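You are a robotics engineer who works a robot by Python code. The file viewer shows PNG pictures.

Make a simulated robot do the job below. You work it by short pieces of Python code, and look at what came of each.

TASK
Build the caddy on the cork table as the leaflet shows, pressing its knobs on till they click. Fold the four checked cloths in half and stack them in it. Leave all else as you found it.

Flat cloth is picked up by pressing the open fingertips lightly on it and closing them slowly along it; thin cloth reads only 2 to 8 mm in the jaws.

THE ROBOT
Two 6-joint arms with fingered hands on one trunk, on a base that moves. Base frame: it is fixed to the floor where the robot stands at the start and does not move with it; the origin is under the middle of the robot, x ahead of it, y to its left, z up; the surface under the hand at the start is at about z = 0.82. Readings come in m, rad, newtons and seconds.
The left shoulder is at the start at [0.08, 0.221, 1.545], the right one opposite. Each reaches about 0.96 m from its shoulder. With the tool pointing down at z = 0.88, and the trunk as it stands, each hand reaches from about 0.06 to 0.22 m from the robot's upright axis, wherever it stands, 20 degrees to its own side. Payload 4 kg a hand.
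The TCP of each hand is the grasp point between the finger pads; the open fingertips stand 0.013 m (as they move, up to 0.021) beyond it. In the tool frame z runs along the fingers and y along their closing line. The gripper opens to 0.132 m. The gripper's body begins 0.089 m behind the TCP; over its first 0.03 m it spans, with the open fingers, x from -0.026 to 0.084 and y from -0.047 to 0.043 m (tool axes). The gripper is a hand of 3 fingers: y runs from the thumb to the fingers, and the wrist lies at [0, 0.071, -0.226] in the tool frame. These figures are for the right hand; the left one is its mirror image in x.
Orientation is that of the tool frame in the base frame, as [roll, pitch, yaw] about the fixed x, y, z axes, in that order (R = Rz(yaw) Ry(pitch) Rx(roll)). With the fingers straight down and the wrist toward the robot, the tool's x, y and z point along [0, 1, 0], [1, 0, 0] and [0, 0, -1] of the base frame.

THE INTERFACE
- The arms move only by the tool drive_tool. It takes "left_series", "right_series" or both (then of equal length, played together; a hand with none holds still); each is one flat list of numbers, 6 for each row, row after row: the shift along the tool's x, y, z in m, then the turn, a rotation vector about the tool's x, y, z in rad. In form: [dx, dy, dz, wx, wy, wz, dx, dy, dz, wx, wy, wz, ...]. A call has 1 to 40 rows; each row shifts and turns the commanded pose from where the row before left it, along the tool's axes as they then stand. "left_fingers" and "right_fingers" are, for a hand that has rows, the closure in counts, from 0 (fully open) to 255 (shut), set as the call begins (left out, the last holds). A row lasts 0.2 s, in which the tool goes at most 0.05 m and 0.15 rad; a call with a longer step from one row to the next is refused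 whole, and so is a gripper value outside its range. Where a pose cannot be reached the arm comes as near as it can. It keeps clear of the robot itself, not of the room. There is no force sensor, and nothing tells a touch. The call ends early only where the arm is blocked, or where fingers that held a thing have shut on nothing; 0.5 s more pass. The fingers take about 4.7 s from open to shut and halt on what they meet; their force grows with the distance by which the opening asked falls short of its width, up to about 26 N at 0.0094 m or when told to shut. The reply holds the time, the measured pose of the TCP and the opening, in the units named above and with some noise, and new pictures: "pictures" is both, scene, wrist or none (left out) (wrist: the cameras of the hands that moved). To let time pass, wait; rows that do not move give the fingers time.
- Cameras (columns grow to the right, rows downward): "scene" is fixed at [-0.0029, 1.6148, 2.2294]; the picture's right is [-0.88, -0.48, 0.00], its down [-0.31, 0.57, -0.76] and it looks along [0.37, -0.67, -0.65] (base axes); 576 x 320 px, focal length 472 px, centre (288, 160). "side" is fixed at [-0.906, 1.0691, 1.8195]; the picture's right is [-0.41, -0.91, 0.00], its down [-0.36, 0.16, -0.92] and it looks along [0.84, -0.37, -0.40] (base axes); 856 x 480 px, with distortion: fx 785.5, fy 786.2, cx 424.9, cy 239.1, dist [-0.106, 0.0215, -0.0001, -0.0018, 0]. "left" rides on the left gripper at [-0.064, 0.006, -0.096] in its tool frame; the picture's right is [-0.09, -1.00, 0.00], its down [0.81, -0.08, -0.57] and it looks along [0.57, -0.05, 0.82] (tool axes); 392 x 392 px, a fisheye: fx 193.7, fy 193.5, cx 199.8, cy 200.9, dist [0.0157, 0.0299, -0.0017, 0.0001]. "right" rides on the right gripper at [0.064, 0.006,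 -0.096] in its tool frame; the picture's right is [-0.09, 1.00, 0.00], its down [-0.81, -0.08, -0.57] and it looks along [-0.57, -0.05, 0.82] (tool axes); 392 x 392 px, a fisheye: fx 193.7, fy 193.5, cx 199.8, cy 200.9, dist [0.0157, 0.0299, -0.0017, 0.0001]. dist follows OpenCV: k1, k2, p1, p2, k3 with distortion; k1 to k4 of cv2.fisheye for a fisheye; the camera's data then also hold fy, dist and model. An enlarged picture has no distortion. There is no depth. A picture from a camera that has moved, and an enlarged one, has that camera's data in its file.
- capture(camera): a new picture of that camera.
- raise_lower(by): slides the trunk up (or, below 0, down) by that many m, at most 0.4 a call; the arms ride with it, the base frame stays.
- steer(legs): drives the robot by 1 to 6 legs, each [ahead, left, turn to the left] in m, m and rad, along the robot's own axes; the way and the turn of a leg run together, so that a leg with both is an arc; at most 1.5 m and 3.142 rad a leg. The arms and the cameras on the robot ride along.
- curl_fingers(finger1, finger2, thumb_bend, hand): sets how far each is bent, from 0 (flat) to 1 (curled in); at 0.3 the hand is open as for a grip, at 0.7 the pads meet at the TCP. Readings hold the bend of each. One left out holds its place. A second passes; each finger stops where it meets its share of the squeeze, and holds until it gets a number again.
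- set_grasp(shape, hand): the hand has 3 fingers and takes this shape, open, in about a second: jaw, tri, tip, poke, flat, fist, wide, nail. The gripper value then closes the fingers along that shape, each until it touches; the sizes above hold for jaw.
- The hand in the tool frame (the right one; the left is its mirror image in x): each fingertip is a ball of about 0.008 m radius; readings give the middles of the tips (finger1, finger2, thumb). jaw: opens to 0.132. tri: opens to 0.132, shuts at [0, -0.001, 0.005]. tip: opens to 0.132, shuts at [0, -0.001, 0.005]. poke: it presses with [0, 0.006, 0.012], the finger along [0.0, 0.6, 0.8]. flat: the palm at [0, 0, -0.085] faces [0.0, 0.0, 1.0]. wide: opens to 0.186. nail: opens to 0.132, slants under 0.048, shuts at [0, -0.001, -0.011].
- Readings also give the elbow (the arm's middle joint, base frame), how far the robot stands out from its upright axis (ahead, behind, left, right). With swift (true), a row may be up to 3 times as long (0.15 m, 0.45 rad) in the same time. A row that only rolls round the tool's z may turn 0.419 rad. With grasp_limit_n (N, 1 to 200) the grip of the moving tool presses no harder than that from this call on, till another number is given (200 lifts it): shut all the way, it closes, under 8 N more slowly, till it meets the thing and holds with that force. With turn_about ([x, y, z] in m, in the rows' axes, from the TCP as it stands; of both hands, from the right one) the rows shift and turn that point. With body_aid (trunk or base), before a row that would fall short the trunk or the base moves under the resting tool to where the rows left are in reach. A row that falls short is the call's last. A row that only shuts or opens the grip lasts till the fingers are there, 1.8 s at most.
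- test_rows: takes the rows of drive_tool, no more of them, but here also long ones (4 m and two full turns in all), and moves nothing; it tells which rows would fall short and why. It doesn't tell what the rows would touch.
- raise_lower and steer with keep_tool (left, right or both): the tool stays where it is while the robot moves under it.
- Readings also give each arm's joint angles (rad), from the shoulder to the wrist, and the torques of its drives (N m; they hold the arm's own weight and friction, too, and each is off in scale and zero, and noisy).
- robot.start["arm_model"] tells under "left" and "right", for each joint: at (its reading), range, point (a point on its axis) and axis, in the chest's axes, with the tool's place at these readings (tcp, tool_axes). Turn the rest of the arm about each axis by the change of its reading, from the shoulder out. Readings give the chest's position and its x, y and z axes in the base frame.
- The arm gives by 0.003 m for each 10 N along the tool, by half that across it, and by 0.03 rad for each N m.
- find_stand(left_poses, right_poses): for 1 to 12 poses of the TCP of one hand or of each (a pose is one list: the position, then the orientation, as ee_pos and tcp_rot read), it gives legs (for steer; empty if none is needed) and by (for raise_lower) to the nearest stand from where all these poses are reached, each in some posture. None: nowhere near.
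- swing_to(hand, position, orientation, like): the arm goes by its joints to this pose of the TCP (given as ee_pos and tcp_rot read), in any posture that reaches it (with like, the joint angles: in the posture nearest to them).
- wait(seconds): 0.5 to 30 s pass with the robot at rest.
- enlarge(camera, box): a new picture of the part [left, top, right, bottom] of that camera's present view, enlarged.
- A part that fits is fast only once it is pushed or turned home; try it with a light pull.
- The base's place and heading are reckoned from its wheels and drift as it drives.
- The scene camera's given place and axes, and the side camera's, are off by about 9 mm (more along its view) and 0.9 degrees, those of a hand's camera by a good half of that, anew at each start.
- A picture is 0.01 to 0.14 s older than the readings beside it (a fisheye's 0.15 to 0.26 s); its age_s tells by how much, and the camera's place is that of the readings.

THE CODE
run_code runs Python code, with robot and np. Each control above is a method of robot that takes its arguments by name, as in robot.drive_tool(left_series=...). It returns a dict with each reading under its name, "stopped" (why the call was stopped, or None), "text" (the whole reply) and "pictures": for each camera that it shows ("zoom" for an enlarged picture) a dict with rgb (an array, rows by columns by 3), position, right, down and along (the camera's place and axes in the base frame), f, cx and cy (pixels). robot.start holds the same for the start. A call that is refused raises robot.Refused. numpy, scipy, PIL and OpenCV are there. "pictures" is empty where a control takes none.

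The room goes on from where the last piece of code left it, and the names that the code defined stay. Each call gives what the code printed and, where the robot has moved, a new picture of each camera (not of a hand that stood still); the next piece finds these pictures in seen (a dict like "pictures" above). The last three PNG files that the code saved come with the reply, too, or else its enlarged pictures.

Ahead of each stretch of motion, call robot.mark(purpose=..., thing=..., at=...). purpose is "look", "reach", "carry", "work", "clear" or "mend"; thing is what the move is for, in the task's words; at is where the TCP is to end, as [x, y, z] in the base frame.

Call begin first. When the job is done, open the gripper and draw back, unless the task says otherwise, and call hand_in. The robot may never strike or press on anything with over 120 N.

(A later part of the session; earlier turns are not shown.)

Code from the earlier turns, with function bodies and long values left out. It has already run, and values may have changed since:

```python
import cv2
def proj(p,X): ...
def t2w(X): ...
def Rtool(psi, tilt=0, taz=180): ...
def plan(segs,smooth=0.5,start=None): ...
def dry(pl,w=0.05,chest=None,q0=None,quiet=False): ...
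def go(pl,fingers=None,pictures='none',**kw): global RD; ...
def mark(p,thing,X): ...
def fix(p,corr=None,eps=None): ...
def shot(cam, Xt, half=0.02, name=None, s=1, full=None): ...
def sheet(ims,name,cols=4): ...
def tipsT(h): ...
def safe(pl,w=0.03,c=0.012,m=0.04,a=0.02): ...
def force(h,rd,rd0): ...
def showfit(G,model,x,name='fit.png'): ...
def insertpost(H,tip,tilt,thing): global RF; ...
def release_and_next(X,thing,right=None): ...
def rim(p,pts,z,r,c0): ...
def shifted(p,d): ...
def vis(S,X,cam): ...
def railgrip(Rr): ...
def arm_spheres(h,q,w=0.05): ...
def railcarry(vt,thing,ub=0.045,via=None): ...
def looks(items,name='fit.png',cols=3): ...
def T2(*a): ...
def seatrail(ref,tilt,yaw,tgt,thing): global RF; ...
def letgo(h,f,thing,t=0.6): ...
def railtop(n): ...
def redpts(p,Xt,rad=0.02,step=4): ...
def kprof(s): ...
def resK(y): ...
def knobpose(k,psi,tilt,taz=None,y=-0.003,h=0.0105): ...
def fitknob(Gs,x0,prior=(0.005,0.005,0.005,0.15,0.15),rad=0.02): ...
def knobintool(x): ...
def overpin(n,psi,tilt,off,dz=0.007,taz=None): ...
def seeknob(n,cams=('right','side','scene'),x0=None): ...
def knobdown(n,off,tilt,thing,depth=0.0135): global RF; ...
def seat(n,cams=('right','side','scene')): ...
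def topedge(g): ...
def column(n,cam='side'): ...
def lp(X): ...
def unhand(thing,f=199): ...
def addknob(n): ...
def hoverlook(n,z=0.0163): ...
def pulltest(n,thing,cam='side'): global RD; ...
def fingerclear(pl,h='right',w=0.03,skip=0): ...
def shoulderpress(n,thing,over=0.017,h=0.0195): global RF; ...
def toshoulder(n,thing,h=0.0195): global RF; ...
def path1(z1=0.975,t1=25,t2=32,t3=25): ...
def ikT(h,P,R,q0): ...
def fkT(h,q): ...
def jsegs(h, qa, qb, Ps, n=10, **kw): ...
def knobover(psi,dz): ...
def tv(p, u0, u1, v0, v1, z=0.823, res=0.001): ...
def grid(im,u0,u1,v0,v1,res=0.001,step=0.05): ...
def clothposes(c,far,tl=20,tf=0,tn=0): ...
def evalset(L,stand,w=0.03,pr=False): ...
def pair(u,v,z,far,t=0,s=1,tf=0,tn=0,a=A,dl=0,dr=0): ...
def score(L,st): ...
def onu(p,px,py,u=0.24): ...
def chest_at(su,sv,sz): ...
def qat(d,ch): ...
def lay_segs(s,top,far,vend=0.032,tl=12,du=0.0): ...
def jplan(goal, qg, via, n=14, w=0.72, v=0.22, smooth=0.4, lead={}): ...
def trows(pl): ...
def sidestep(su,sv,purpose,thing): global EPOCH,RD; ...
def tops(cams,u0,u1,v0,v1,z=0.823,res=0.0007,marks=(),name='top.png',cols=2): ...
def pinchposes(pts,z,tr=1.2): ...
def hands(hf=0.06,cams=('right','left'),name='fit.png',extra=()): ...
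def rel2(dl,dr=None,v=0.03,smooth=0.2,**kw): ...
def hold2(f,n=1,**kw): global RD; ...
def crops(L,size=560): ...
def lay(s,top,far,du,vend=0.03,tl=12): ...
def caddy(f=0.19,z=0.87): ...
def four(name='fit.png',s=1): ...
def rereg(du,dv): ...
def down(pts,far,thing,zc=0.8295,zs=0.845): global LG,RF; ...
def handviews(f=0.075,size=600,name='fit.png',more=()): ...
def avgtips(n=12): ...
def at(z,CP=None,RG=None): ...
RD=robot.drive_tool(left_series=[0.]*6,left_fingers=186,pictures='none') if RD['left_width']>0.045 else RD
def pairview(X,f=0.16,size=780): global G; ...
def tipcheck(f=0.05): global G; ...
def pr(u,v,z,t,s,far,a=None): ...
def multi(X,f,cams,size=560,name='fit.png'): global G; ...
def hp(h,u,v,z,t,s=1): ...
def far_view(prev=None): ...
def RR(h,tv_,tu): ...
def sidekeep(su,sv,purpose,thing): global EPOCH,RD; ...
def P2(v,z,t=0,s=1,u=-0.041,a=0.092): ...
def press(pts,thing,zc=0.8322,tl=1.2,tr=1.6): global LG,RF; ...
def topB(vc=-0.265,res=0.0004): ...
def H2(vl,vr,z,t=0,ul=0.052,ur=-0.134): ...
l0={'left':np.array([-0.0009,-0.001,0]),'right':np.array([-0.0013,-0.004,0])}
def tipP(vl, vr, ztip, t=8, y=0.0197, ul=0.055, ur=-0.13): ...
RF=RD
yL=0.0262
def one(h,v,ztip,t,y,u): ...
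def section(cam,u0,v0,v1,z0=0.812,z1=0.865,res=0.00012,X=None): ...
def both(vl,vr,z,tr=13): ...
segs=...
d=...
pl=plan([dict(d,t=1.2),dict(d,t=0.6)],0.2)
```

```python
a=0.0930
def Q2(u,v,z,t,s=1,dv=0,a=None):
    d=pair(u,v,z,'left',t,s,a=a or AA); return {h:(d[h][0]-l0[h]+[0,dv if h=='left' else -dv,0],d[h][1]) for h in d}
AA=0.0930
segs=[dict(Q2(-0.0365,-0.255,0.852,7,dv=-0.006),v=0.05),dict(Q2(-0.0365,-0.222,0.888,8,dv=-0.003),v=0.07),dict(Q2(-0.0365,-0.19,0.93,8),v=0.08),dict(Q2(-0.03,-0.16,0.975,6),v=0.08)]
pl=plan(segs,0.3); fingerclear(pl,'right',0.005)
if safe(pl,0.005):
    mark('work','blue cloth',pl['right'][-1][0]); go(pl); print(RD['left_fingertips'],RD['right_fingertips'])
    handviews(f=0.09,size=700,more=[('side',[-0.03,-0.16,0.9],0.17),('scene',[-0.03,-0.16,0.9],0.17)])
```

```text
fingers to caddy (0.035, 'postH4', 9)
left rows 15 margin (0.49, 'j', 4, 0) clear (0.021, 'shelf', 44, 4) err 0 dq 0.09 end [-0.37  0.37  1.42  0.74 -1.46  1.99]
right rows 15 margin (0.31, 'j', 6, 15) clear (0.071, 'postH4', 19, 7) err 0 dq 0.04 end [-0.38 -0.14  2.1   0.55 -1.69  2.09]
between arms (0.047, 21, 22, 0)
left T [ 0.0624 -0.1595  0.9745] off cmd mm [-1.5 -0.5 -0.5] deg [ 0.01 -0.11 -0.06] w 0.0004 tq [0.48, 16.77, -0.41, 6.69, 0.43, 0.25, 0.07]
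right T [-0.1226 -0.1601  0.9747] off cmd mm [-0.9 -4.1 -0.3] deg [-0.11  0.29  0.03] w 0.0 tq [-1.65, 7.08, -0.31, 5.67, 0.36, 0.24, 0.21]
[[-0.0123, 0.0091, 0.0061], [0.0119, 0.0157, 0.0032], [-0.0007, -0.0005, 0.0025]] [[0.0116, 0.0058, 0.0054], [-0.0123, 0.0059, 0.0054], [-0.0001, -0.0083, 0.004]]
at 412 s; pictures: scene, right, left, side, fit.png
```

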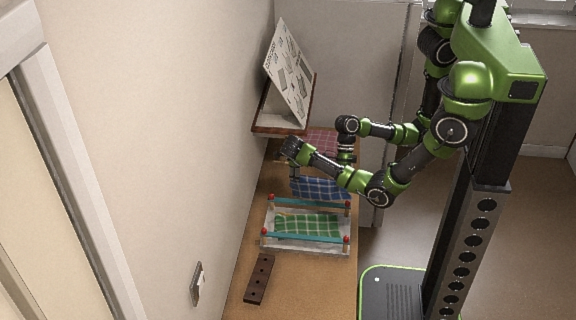

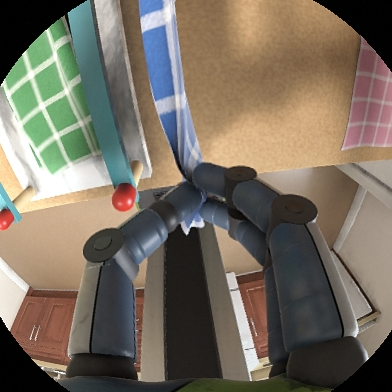

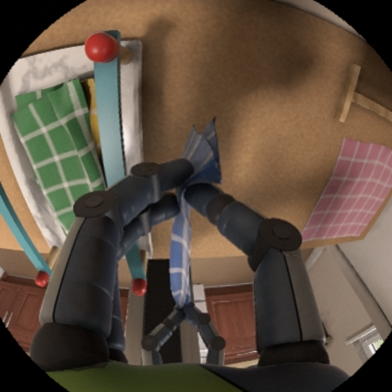

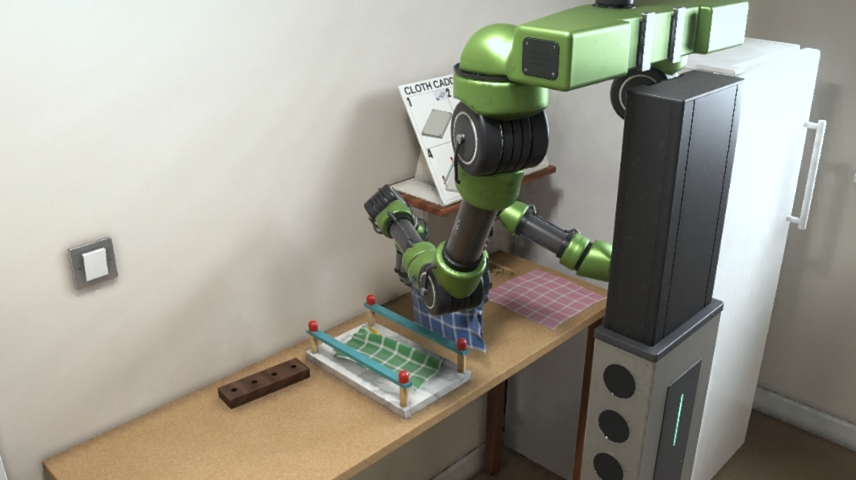

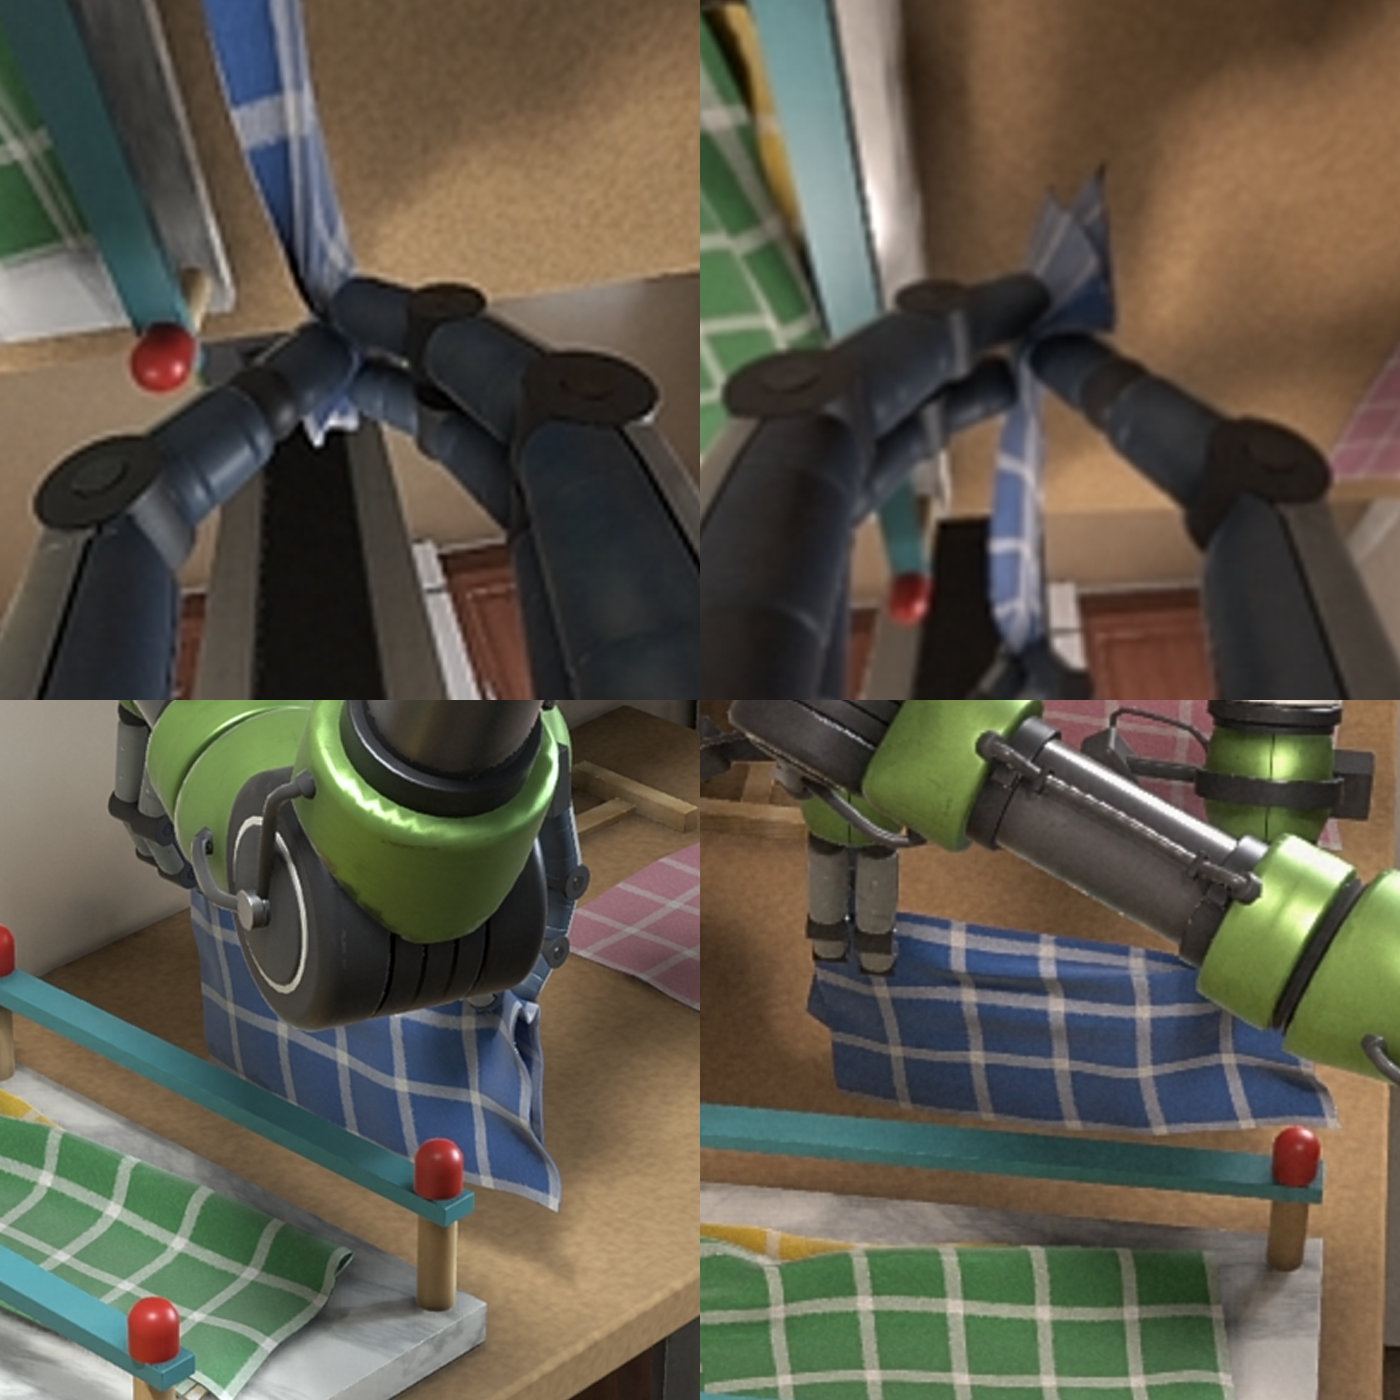

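```python
def wallview(cam,v0,u0=-0.21,u1=0.17,z0=0.81,z1=1.02,res=0.0004):
    g=shot(cam,np.array([(u0+u1)/2,v0,(z0+z1)/2]),0.19,s=1 if cam=='side' else 2); q=fix(g)
    Zz,U=np.meshgrid(np.arange(z1,z0,-res),np.arange(u1,u0,-res),indexing='ij')
    Xw=t2w(np.stack([U,np.full_like(U,v0),Zz],-1).reshape(-1,3)); uv=proj(q,Xw).reshape(*U.shape,2).astype(np.float32)
    im=cv2.remap(g['rgb'],uv[...,0],uv[...,1],cv2.INTER_CUBIC)
    for z in np.arange(0.82,z1,0.02):
        r=int((z1-z)/res); cv2.line(im,(0,r),(15,r),(255,0,0),1); cv2.putText(im,f'{z:.2f}',(17,r+4),0,0.45,(255,0,0),1)
    for u in np.arange(np.ceil(u0*20)/20,u1,0.05):
        c=int((u1-u)/res); cv2.line(im,(c,0),(c,12),(255,0,0),1); cv2.putText(im,f'{u:.2f}',(c-20,26),0,0.45,(255,0,0),1)
    return im
sheet([wallview('scene',-0.157),wallview('side',-0.157)],'fit.png',2)
```

```text
at 412 s; pictures: fit.png
```

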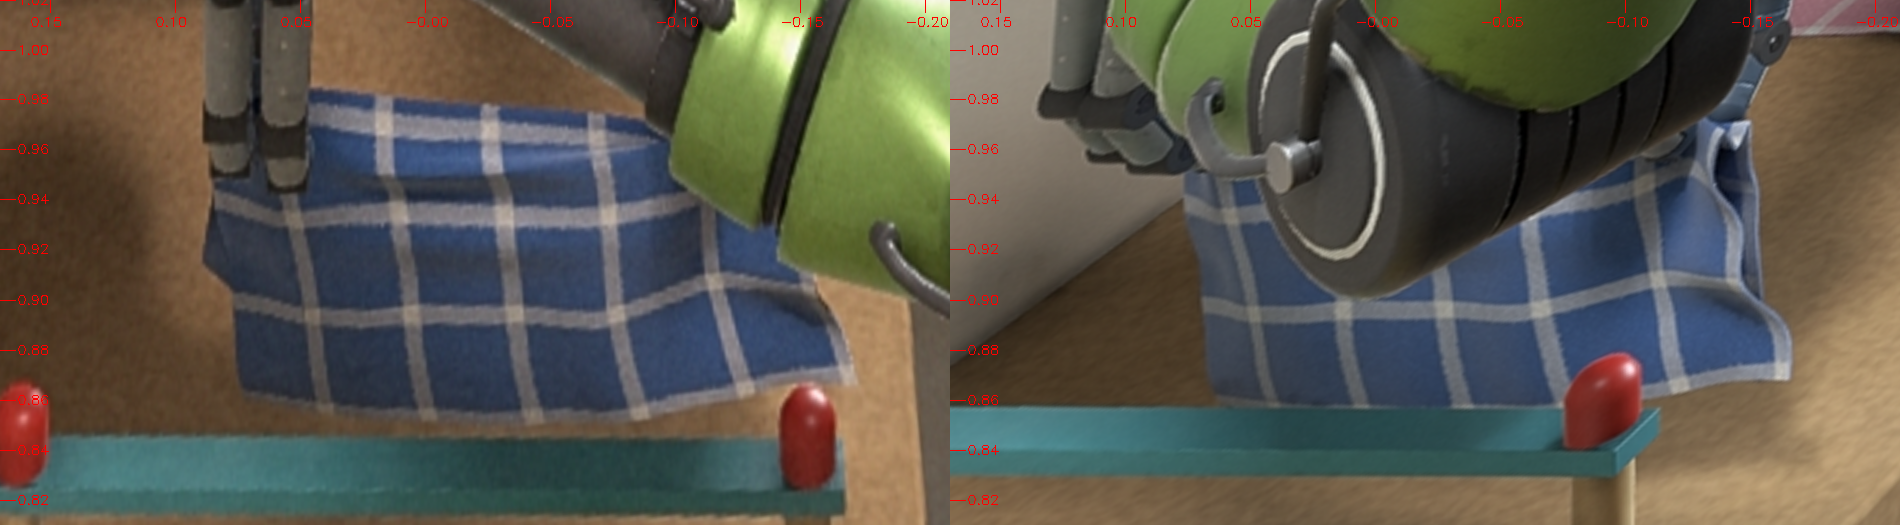

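```python
G=multi([0.08,-0.165,0.895],0.06,['left','scene','side'],size=620)
```

```text
at 412 s; pictures: fit.png
```

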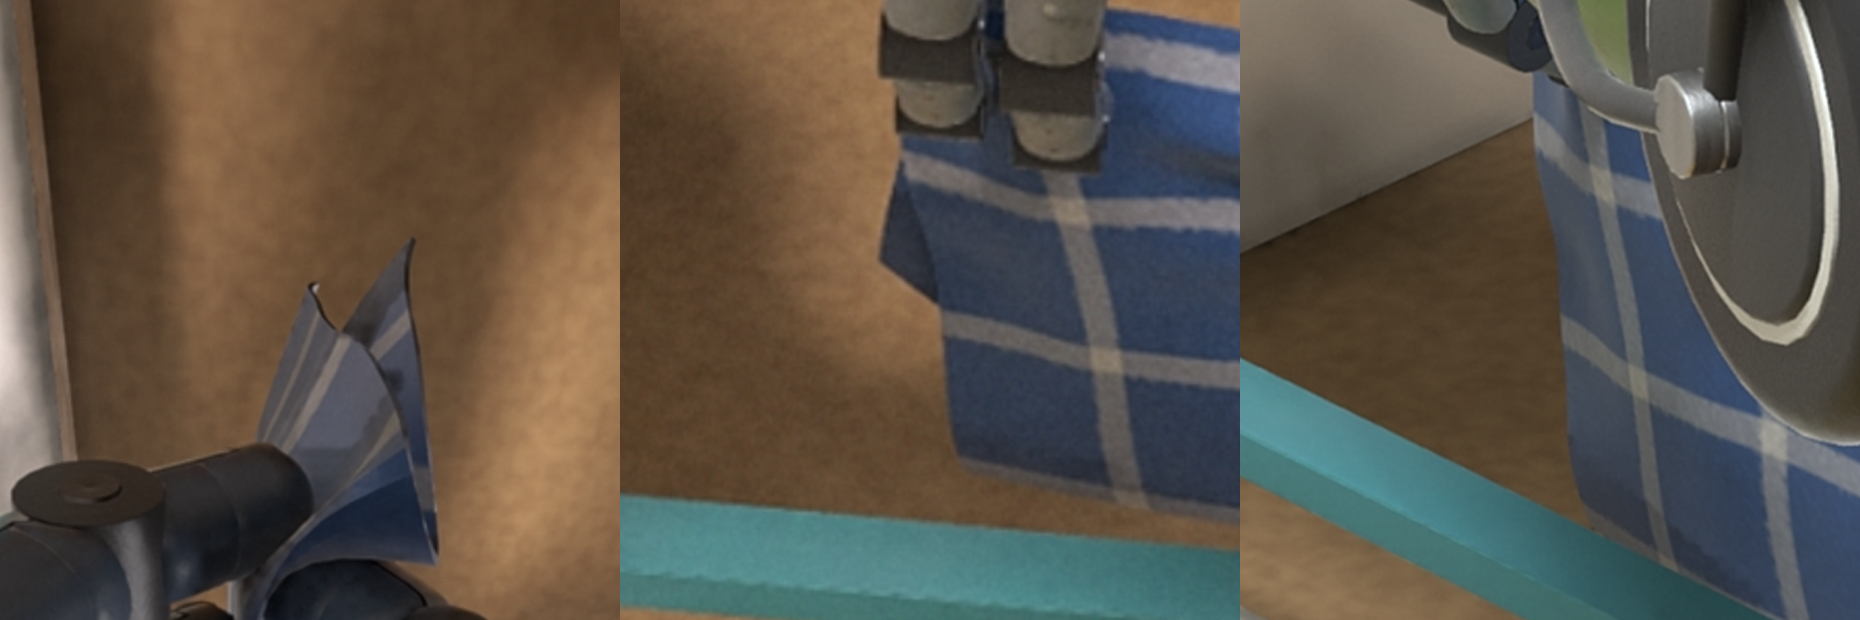

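```python
print('front',T2(('left',313,284),('scene',960,466)))
print('back',T2(('left',413,239),('scene',880,262)))
G=multi([-0.155,-0.16,0.90],0.07,['right','scene','side'],size=620)
```

```text
front (array([ 0.0744, -0.1698,  0.8489]), [0.0003, 0.0003])
back (array([ 0.0924, -0.1851,  0.8875]), [0.0, 0.0])
at 412 s; pictures: fit.png
```

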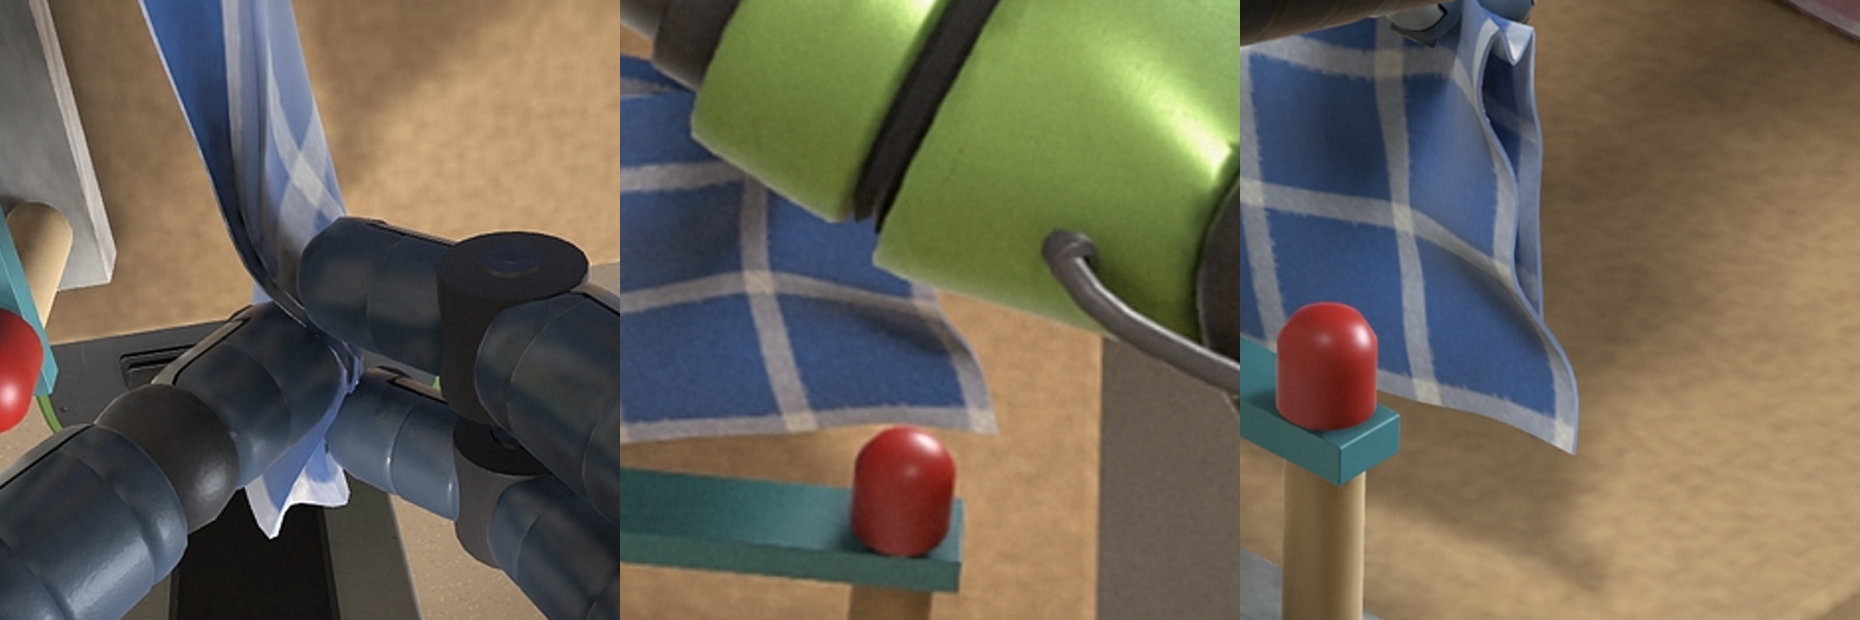

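```python
segs=[dict(Q2(-0.03,-0.155,0.945,7),v=0.07),dict(Q2(-0.03,-0.19,0.90,8),v=0.07),dict(Q2(-0.03,-0.228,0.86,8),v=0.06),dict(Q2(-0.03,-0.252,0.8405,8),v=0.04)]
pl=plan(segs,0.3); fingerclear(pl,'right',0.005); fingerclear(pl,'left',0.005)
if safe(pl,0.005):
    mark('mend','blue cloth',pl['right'][-1][0]); go(pl); print(RD['left_fingertips'],RD['right_fingertips'])
    topB(-0.23,res=0.00035); handviews(f=0.08,size=640,more=[('side',[-0.04,-0.21,0.835],0.14),('scene',[-0.04,-0.21,0.835],0.14)])
```

```text
fingers to caddy (0.021, 'postH4', 7)
fingers to caddy (0.039, 'railR', 7)
left rows 17 margin (0.54, 'j', 6, 0) clear (0.022, 'shelf', 20, 0) err 0 dq 0.06 end [-0.52  0.58  0.67  0.89 -0.98  1.67]
right rows 17 margin (0.31, 'j', 6, 0) clear (0.059, 'postH4', 19, 9) err 0 dq 0.03 end [-0.11 -0.23  1.78  0.56 -1.5   1.65]
between arms (0.048, 21, 22, 0)
left T [ 0.0628 -0.252   0.8401] off cmd mm [-1.1 -1.  -0.4] deg [ 0.17 -0.   -0.06] w 0.0006 tq [0.98, 19.27, -0.4, 5.63, 0.29, 0.55, -0.08]
right T [-0.1229 -0.2518  0.8397] off cmd mm [-1.2 -3.8 -0.8] deg [ 0.17 -0.   -0.03] w 0.0 tq [-1.06, 4.61, -0.24, 4.77, 0.13, 0.05, 0.17]
[[-0.0123, 0.0091, 0.0061], [0.0119, 0.0157, 0.0032], [-0.0007, -0.0005, 0.0025]] [[0.0116, 0.0058, 0.0054], [-0.0123, 0.0059, 0.0054], [-0.0001, -0.0083, 0.004]]
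at 416 s; pictures: scene, right, left, side, top.png, fit.png
```

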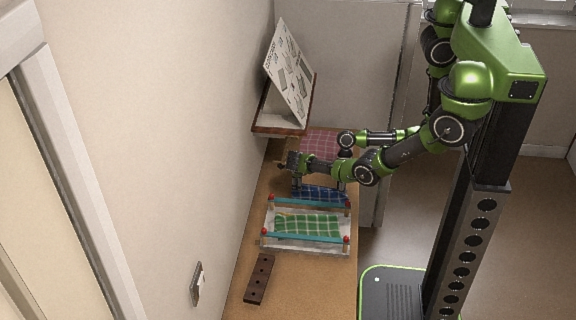

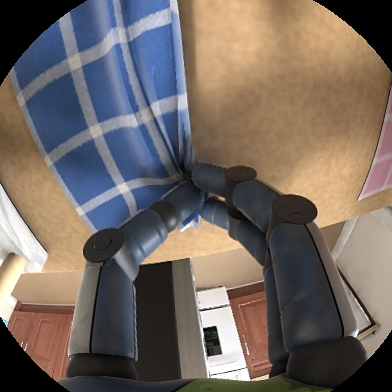

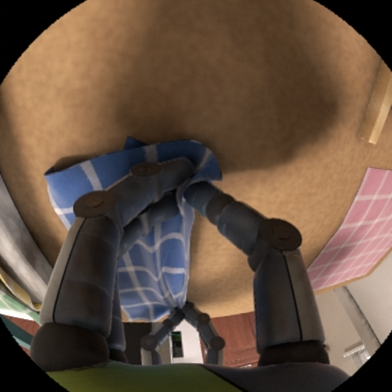

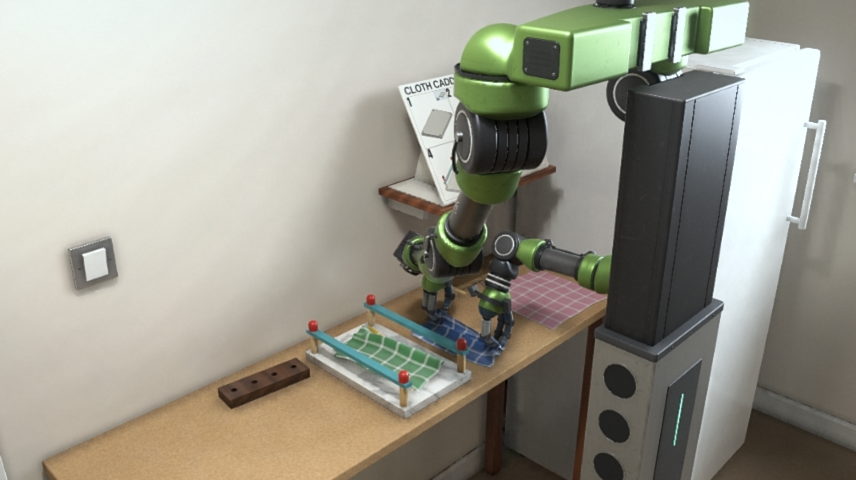

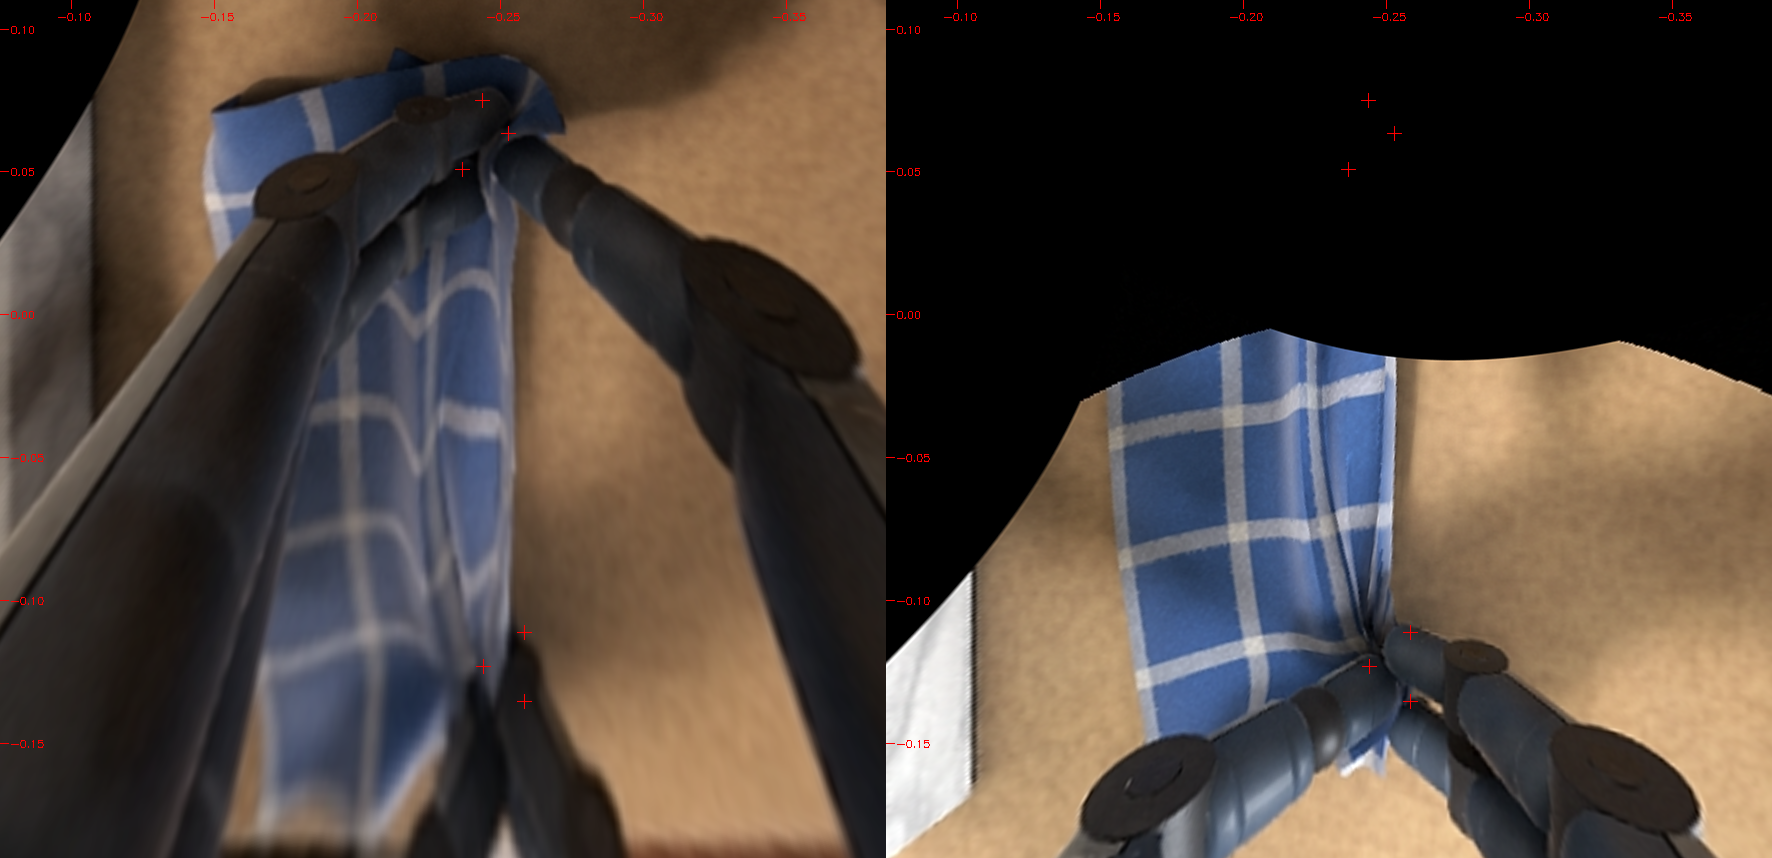

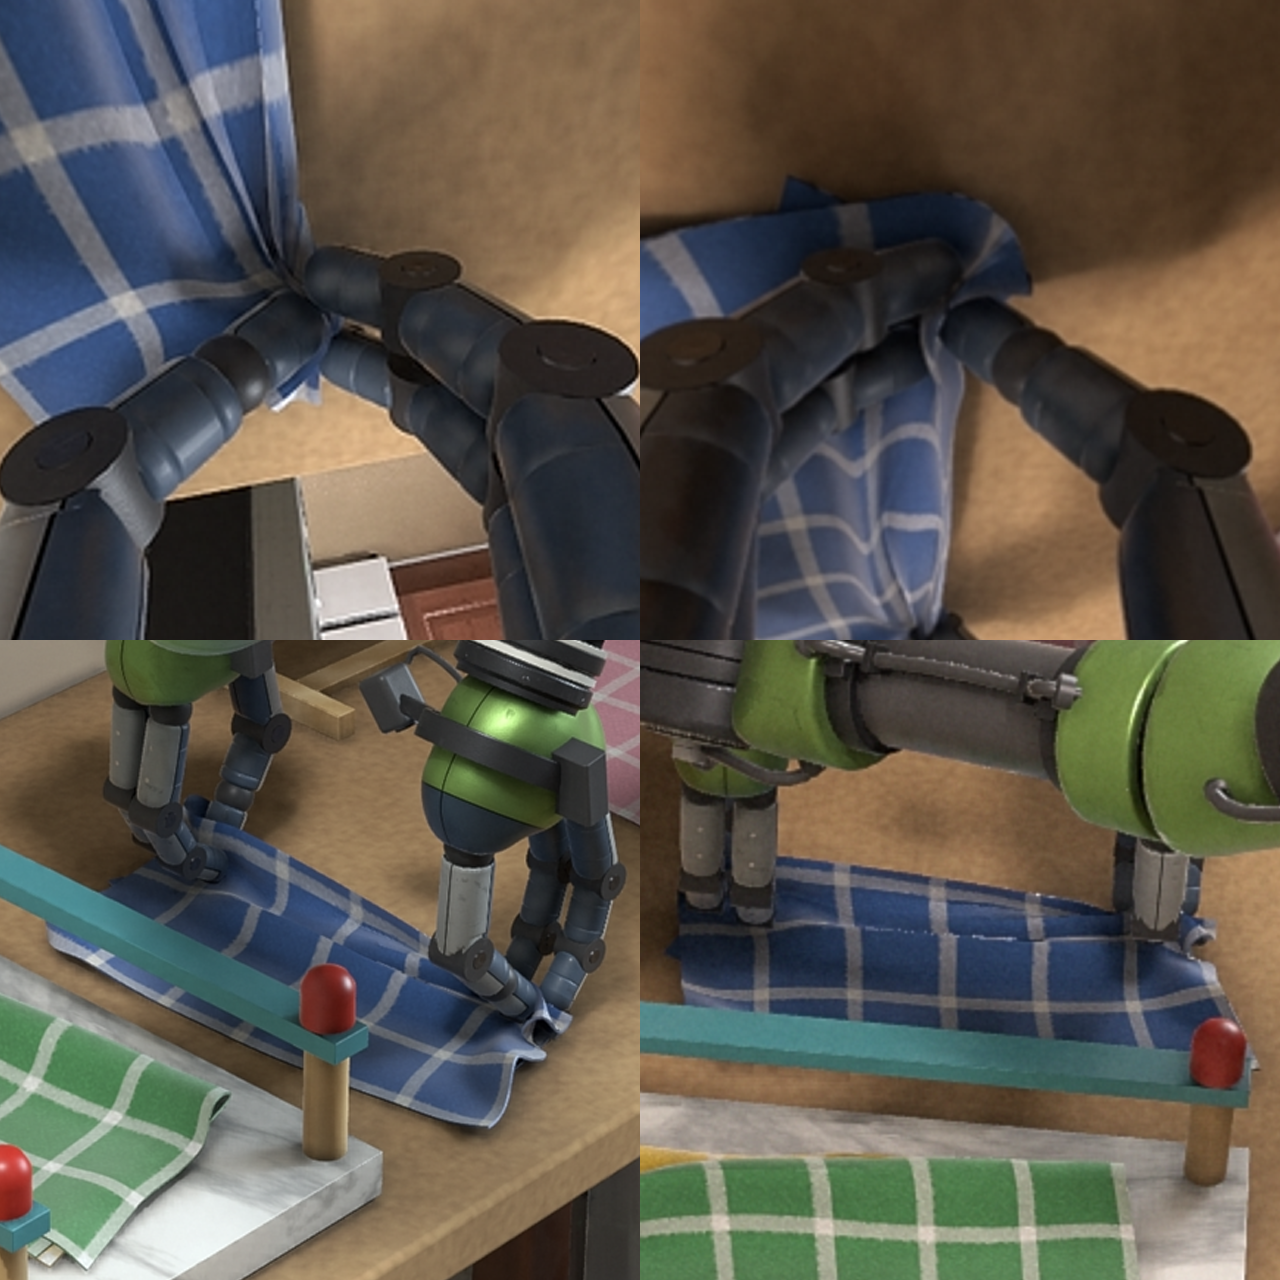

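```python
segs=[dict(Q2(-0.03,-0.225,0.872,8),v=0.07),dict(Q2(-0.028,-0.185,0.93,8),v=0.1),dict(Q2(-0.012,-0.148,0.985,6),v=0.1),dict(Q2(0.006,-0.10,1.035,3),v=0.1),dict(Q2(0.008,-0.046,1.042,0),v=0.07),dict(Q2(0.008,-0.044,1.012,0),v=0.05)]
pl=plan(segs,0.4); fingerclear(pl,'right',0.005); trows(pl)
if safe(pl,0.005,a=0.015):
    mark('carry','blue cloth',pl['right'][-1][0]); go(pl); print(RD['left_fingertips'],RD['right_fingertips'])
    sheet([wallview('scene',-0.05,-0.19,0.19,0.83,1.05),wallview('side',-0.05,-0.19,0.19,0.83,1.05)],'top.png',2)
    handviews(f=0.09,size=640,more=[('side',[0,-0.045,0.92],0.17),('scene',[0,-0.045,0.92],0.17)])
```

```text
fingers to caddy (0.034, 'postH4', 7)
every row is in reach
left fingertips at the last pose, as now bent (base frame): [[0.656, 0.537, 1.006], [0.631, 0.535, 1.009], [0.649, 0.524, 1.009]]
right fingertips at the last pose, as now bent (base frame): [[0.49, 0.455, 1.006], [0.468, 0.445, 1.007], [0.474, 0.462, 1.008]]
left rows 23 margin (0.26, 'j', 6, 19) clear (0.027, 'br1', 19, 10) err 0 dq 0.09 end [-0.18  0.42  1.48  0.69 -1.7   1.92]
right rows 23 margin (0.25, 'j', 6, 15) clear (0.068, 'postH4', 19, 4) err 0 dq 0.05 end [-0.57  0.08  1.95  0.58 -1.61  2.28]
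between arms (0.011, 50, 19, 19)
NOT RUN
at 416 s; pictures: scene, side
```

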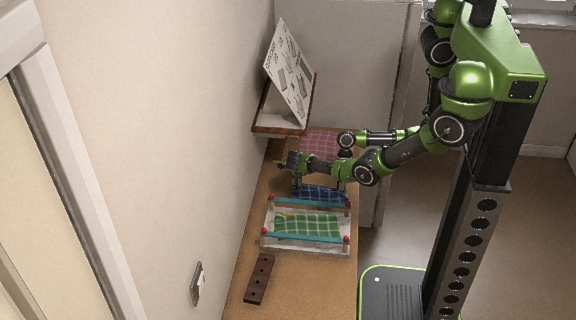

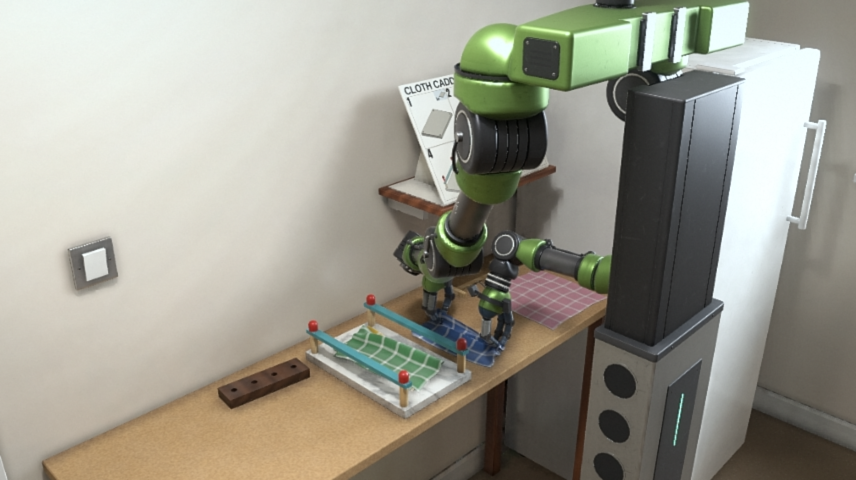

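```python
def Q3(u,v,z,tl,tr,dv=0,dz=0):
    return {'left':(np.array([u+AA,v+dv,z+dz])-l0['left'],Rtool(90,tl,90)),'right':(np.array([u-AA,v-dv,z-dz])-l0['right'],Rtool(-90,tr,90))}
for tl,tr in((0,-6),(4,-6),(-4,-8),(3,-10)):
    segs=[dict(Q3(-0.03,-0.225,0.872,8,7),v=0.07),dict(Q3(-0.028,-0.185,0.93,8,4),v=0.1),dict(Q3(-0.012,-0.148,0.985,6,0),v=0.1),dict(Q3(0.006,-0.10,1.035,(6+tl)/2,tr/2),v=0.1),dict(Q3(0.008,-0.046,1.042,tl,tr),v=0.07),dict(Q3(0.008,-0.044,1.012,tl,tr),v=0.05)]
    pl=plan(segs,0.4); Q,wo,mu=dry(pl,0.005,quiet=True); print(tl,tr,mu,wo['right'][0],wo['left'][:2])
    if mu[0]>=0.022: break
if safe(pl,0.005):
    mark('carry','blue cloth',pl['right'][-1][0]); go(pl); print(RD['left_fingertips'],RD['right_fingertips'])
    sheet([wallview('scene',-0.05,-0.19,0.19,0.83,1.05),wallview('side',-0.05,-0.19,0.19,0.83,1.05)],'top.png',2)
    handviews(f=0.09,size=640,more=[('side',[0,-0.045,0.92],0.17),('scene',[0,-0.045,0.92],0.17)])
```

```text
0 -6 (0.021, 50, 19, 19) (0.3, 'j', 6, 14) [(0.26, 'j', 6, 19), (0.027, 'br1', 19, 10)]
4 -6 (0.029, 50, 19, 19) (0.3, 'j', 6, 14) [(0.27, 'j', 6, 19), (0.027, 'br1', 19, 10)]
left rows 23 margin (0.27, 'j', 6, 19) clear (0.027, 'br1', 19, 10) err 0 dq 0.09 end [-0.15  0.41  1.48  0.77 -1.69  1.9 ]
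right rows 23 margin (0.3, 'j', 6, 14) clear (0.067, 'shelf', 22, 12) err 0 dq 0.05 end [-0.51  0.04  1.97  0.68 -1.55  2.23]
between arms (0.029, 50, 19, 19)
left T [ 0.1006 -0.0433  1.0121] off cmd mm [-1.3 -0.3  0.1] deg [ 0.01 -0.17  0.06] w 0.0006 tq [-0.26, 17.09, -0.53, 7.21, 0.61, 0.31, 0.04]
right T [-0.0843 -0.044   1.0114] off cmd mm [-0.6 -4.  -0.6] deg [-0.12  0.17  0.08] w 0.0 tq [-1.5, 10.17, -0.3, 5.59, 0.46, 0.45, 0.2]
[[-0.0123, 0.0091, 0.0061], [0.0119, 0.0157, 0.0032], [-0.0007, -0.0005, 0.0025]] [[0.0116, 0.0058, 0.0054], [-0.0123, 0.0059, 0.0054], [-0.0001, -0.0083, 0.004]]
at 422 s; pictures: scene, right, left, side, top.png, fit.png
```

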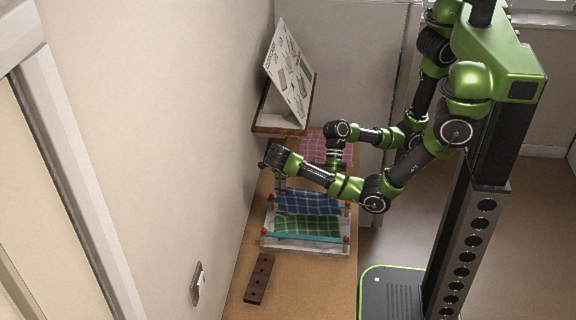

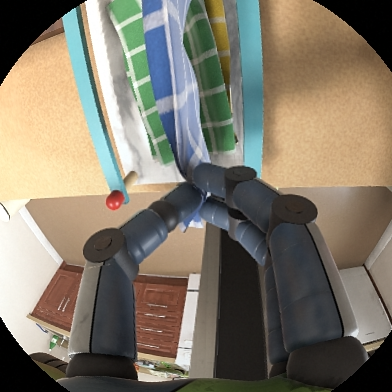

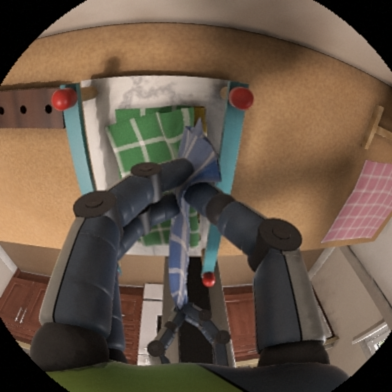

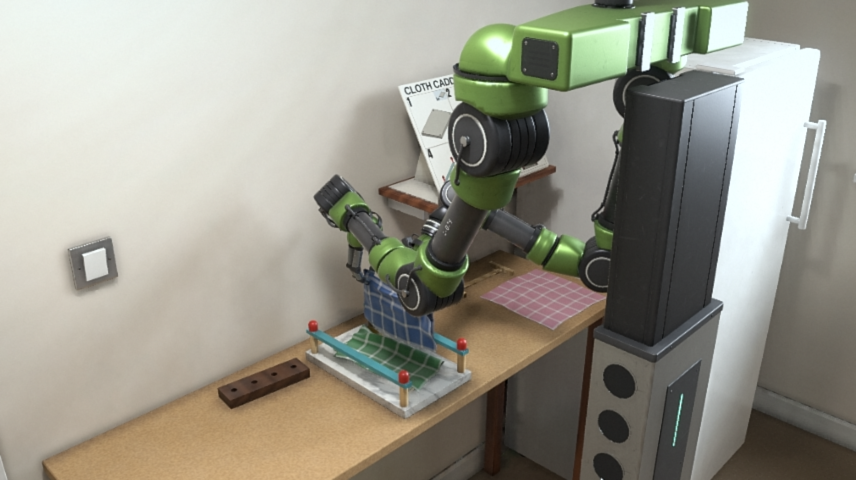

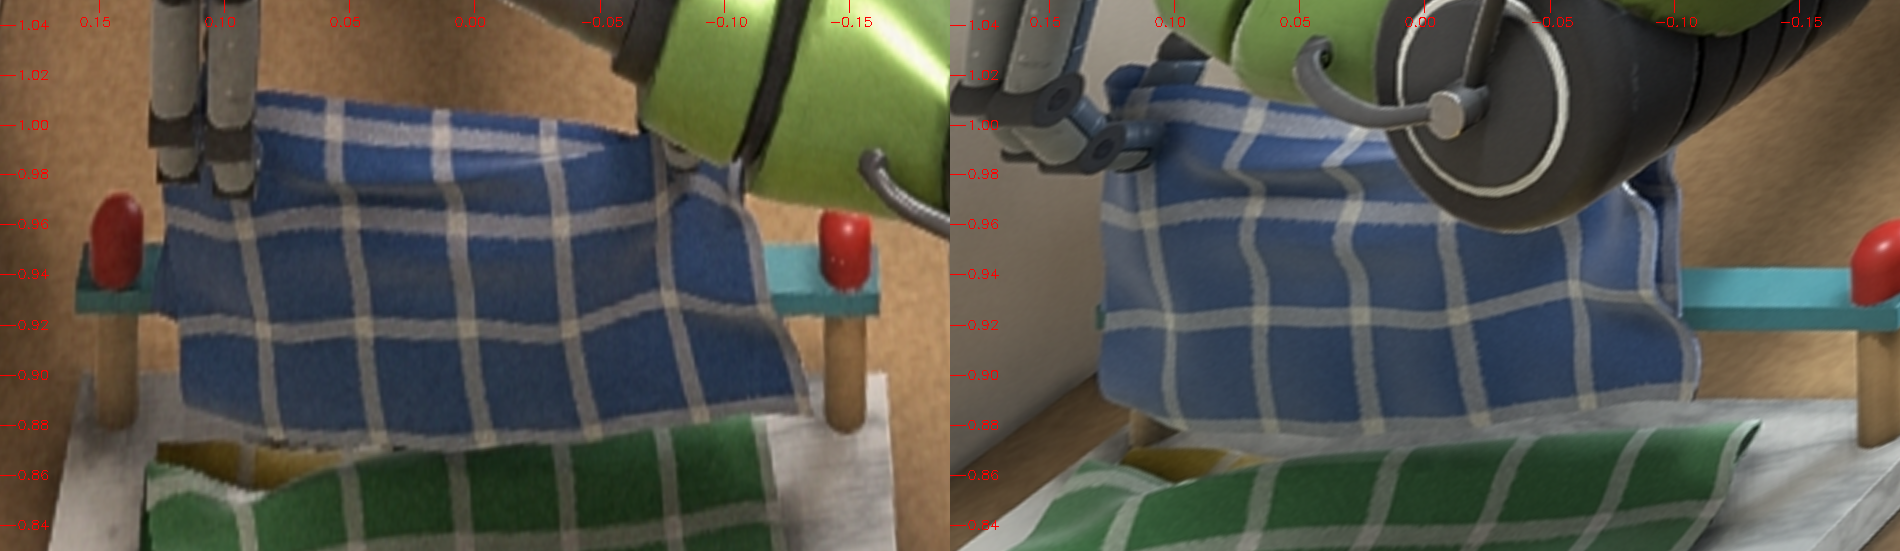

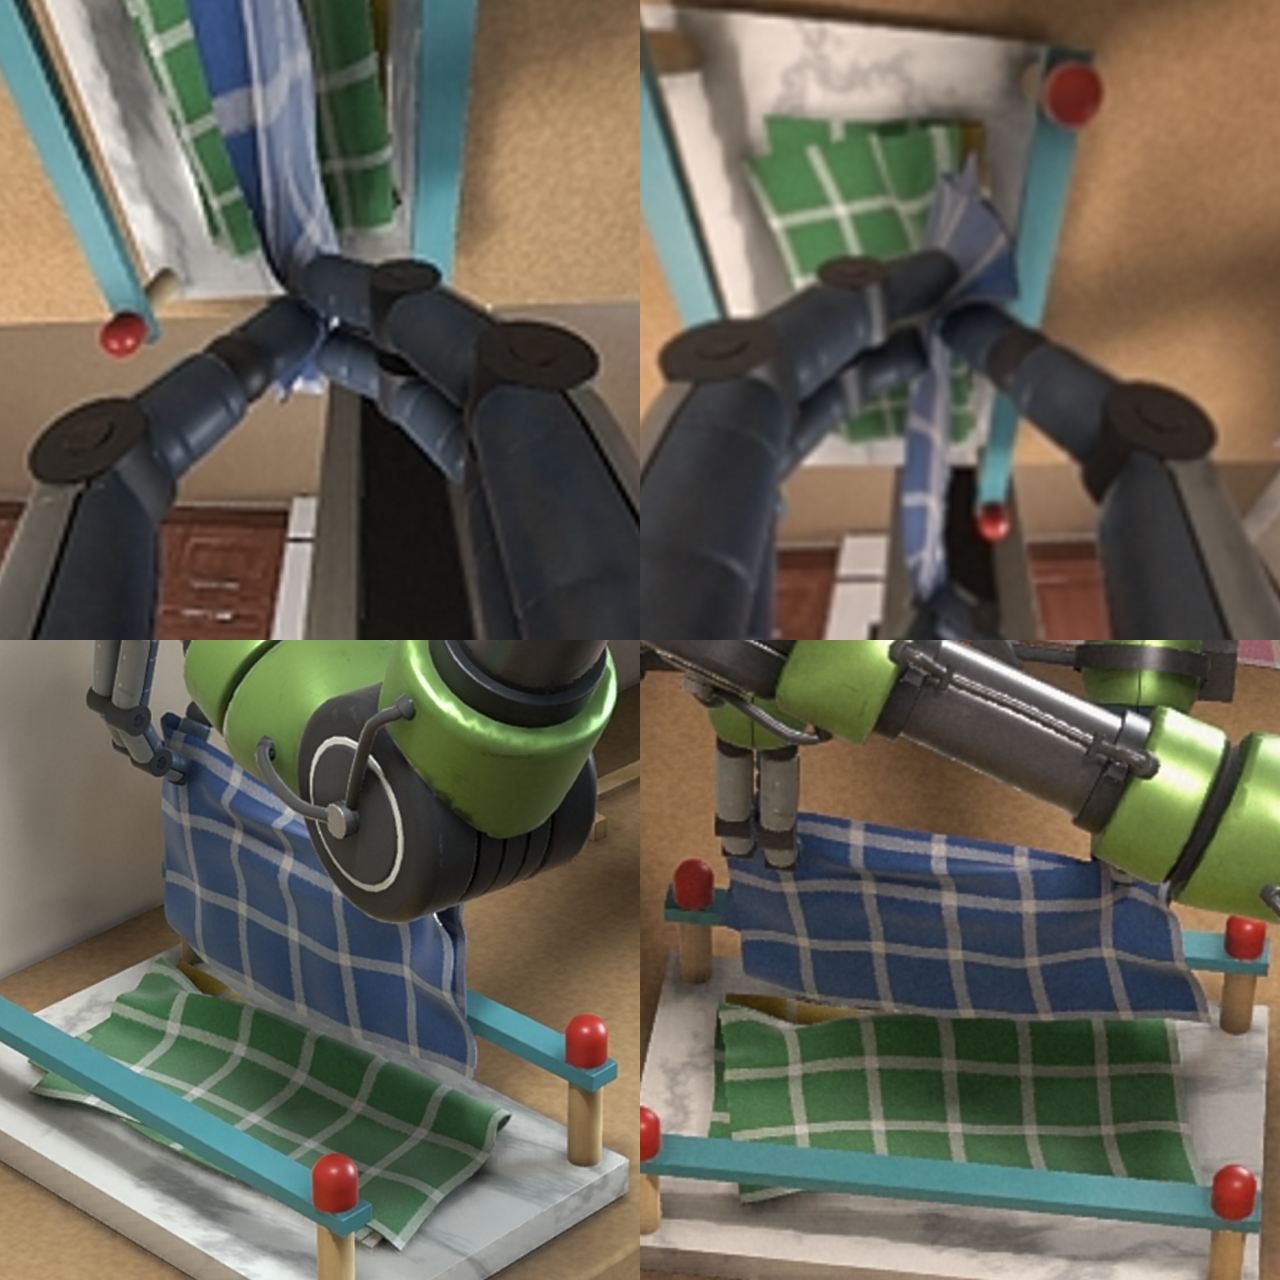

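```python
segs=[dict(Q3(0.006,-0.062,0.99,1,-6),v=0.05),dict(Q3(0.006,-0.046,0.968,-1,-7),v=0.04),dict(Q3(0.006,-0.047,0.948,-3,-8),v=0.035),dict(Q3(0.006,-0.034,0.934,-5,-8),v=0.035)]
pl=plan(segs,0.2); fingerclear(pl,'right',0.005); fingerclear(pl,'left',0.005)
if safe(pl,0.005):
    mark('carry','blue cloth',pl['right'][-1][0]); go(pl)
    handviews(f=0.09,size=640,more=[('side',[0,-0.035,0.89],0.17),('scene',[0,-0.035,0.89],0.17)])
    tops(['left','right'],-0.17,0.17,-0.13,0.13,z=0.862,res=0.0005,cols=2)
```

```text
fingers to caddy (0.035, 'railR', 13)
fingers to caddy (0.035, 'postH1', 12)
left rows 13 margin (0.31, 'j', 6, 0) clear (0.049, 'wall', 22, 0) err 0 dq 0.02 end [-0.2   0.39  1.3   0.6  -1.56  1.81]
right rows 13 margin (0.45, 'j', 6, 0) clear (0.07, 'shelf', 36, 9) err 0 dq 0.02 end [-0.52 -0.01  1.78  0.72 -1.35  2.08]
between arms (0.033, 50, 19, 0)
left T [ 0.0983 -0.0342  0.9344] off cmd mm [-1.6 -1.2  0.4] deg [ 0.19 -0.17  0.12] w 0.0006 tq [0.06, 17.73, 0.1, 6.75, 0.33, 0.31, 0.05]
right T [-0.0872 -0.0337  0.9334] off cmd mm [-1.5 -3.7 -0.6] deg [-0.17  0.29  0.08] w 0.0 tq [-1.19, 9.77, -0.22, 5.4, 0.65, 0.37, 0.18]
at 425 s; pictures: scene, right, left, side, fit.png, top.png
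```

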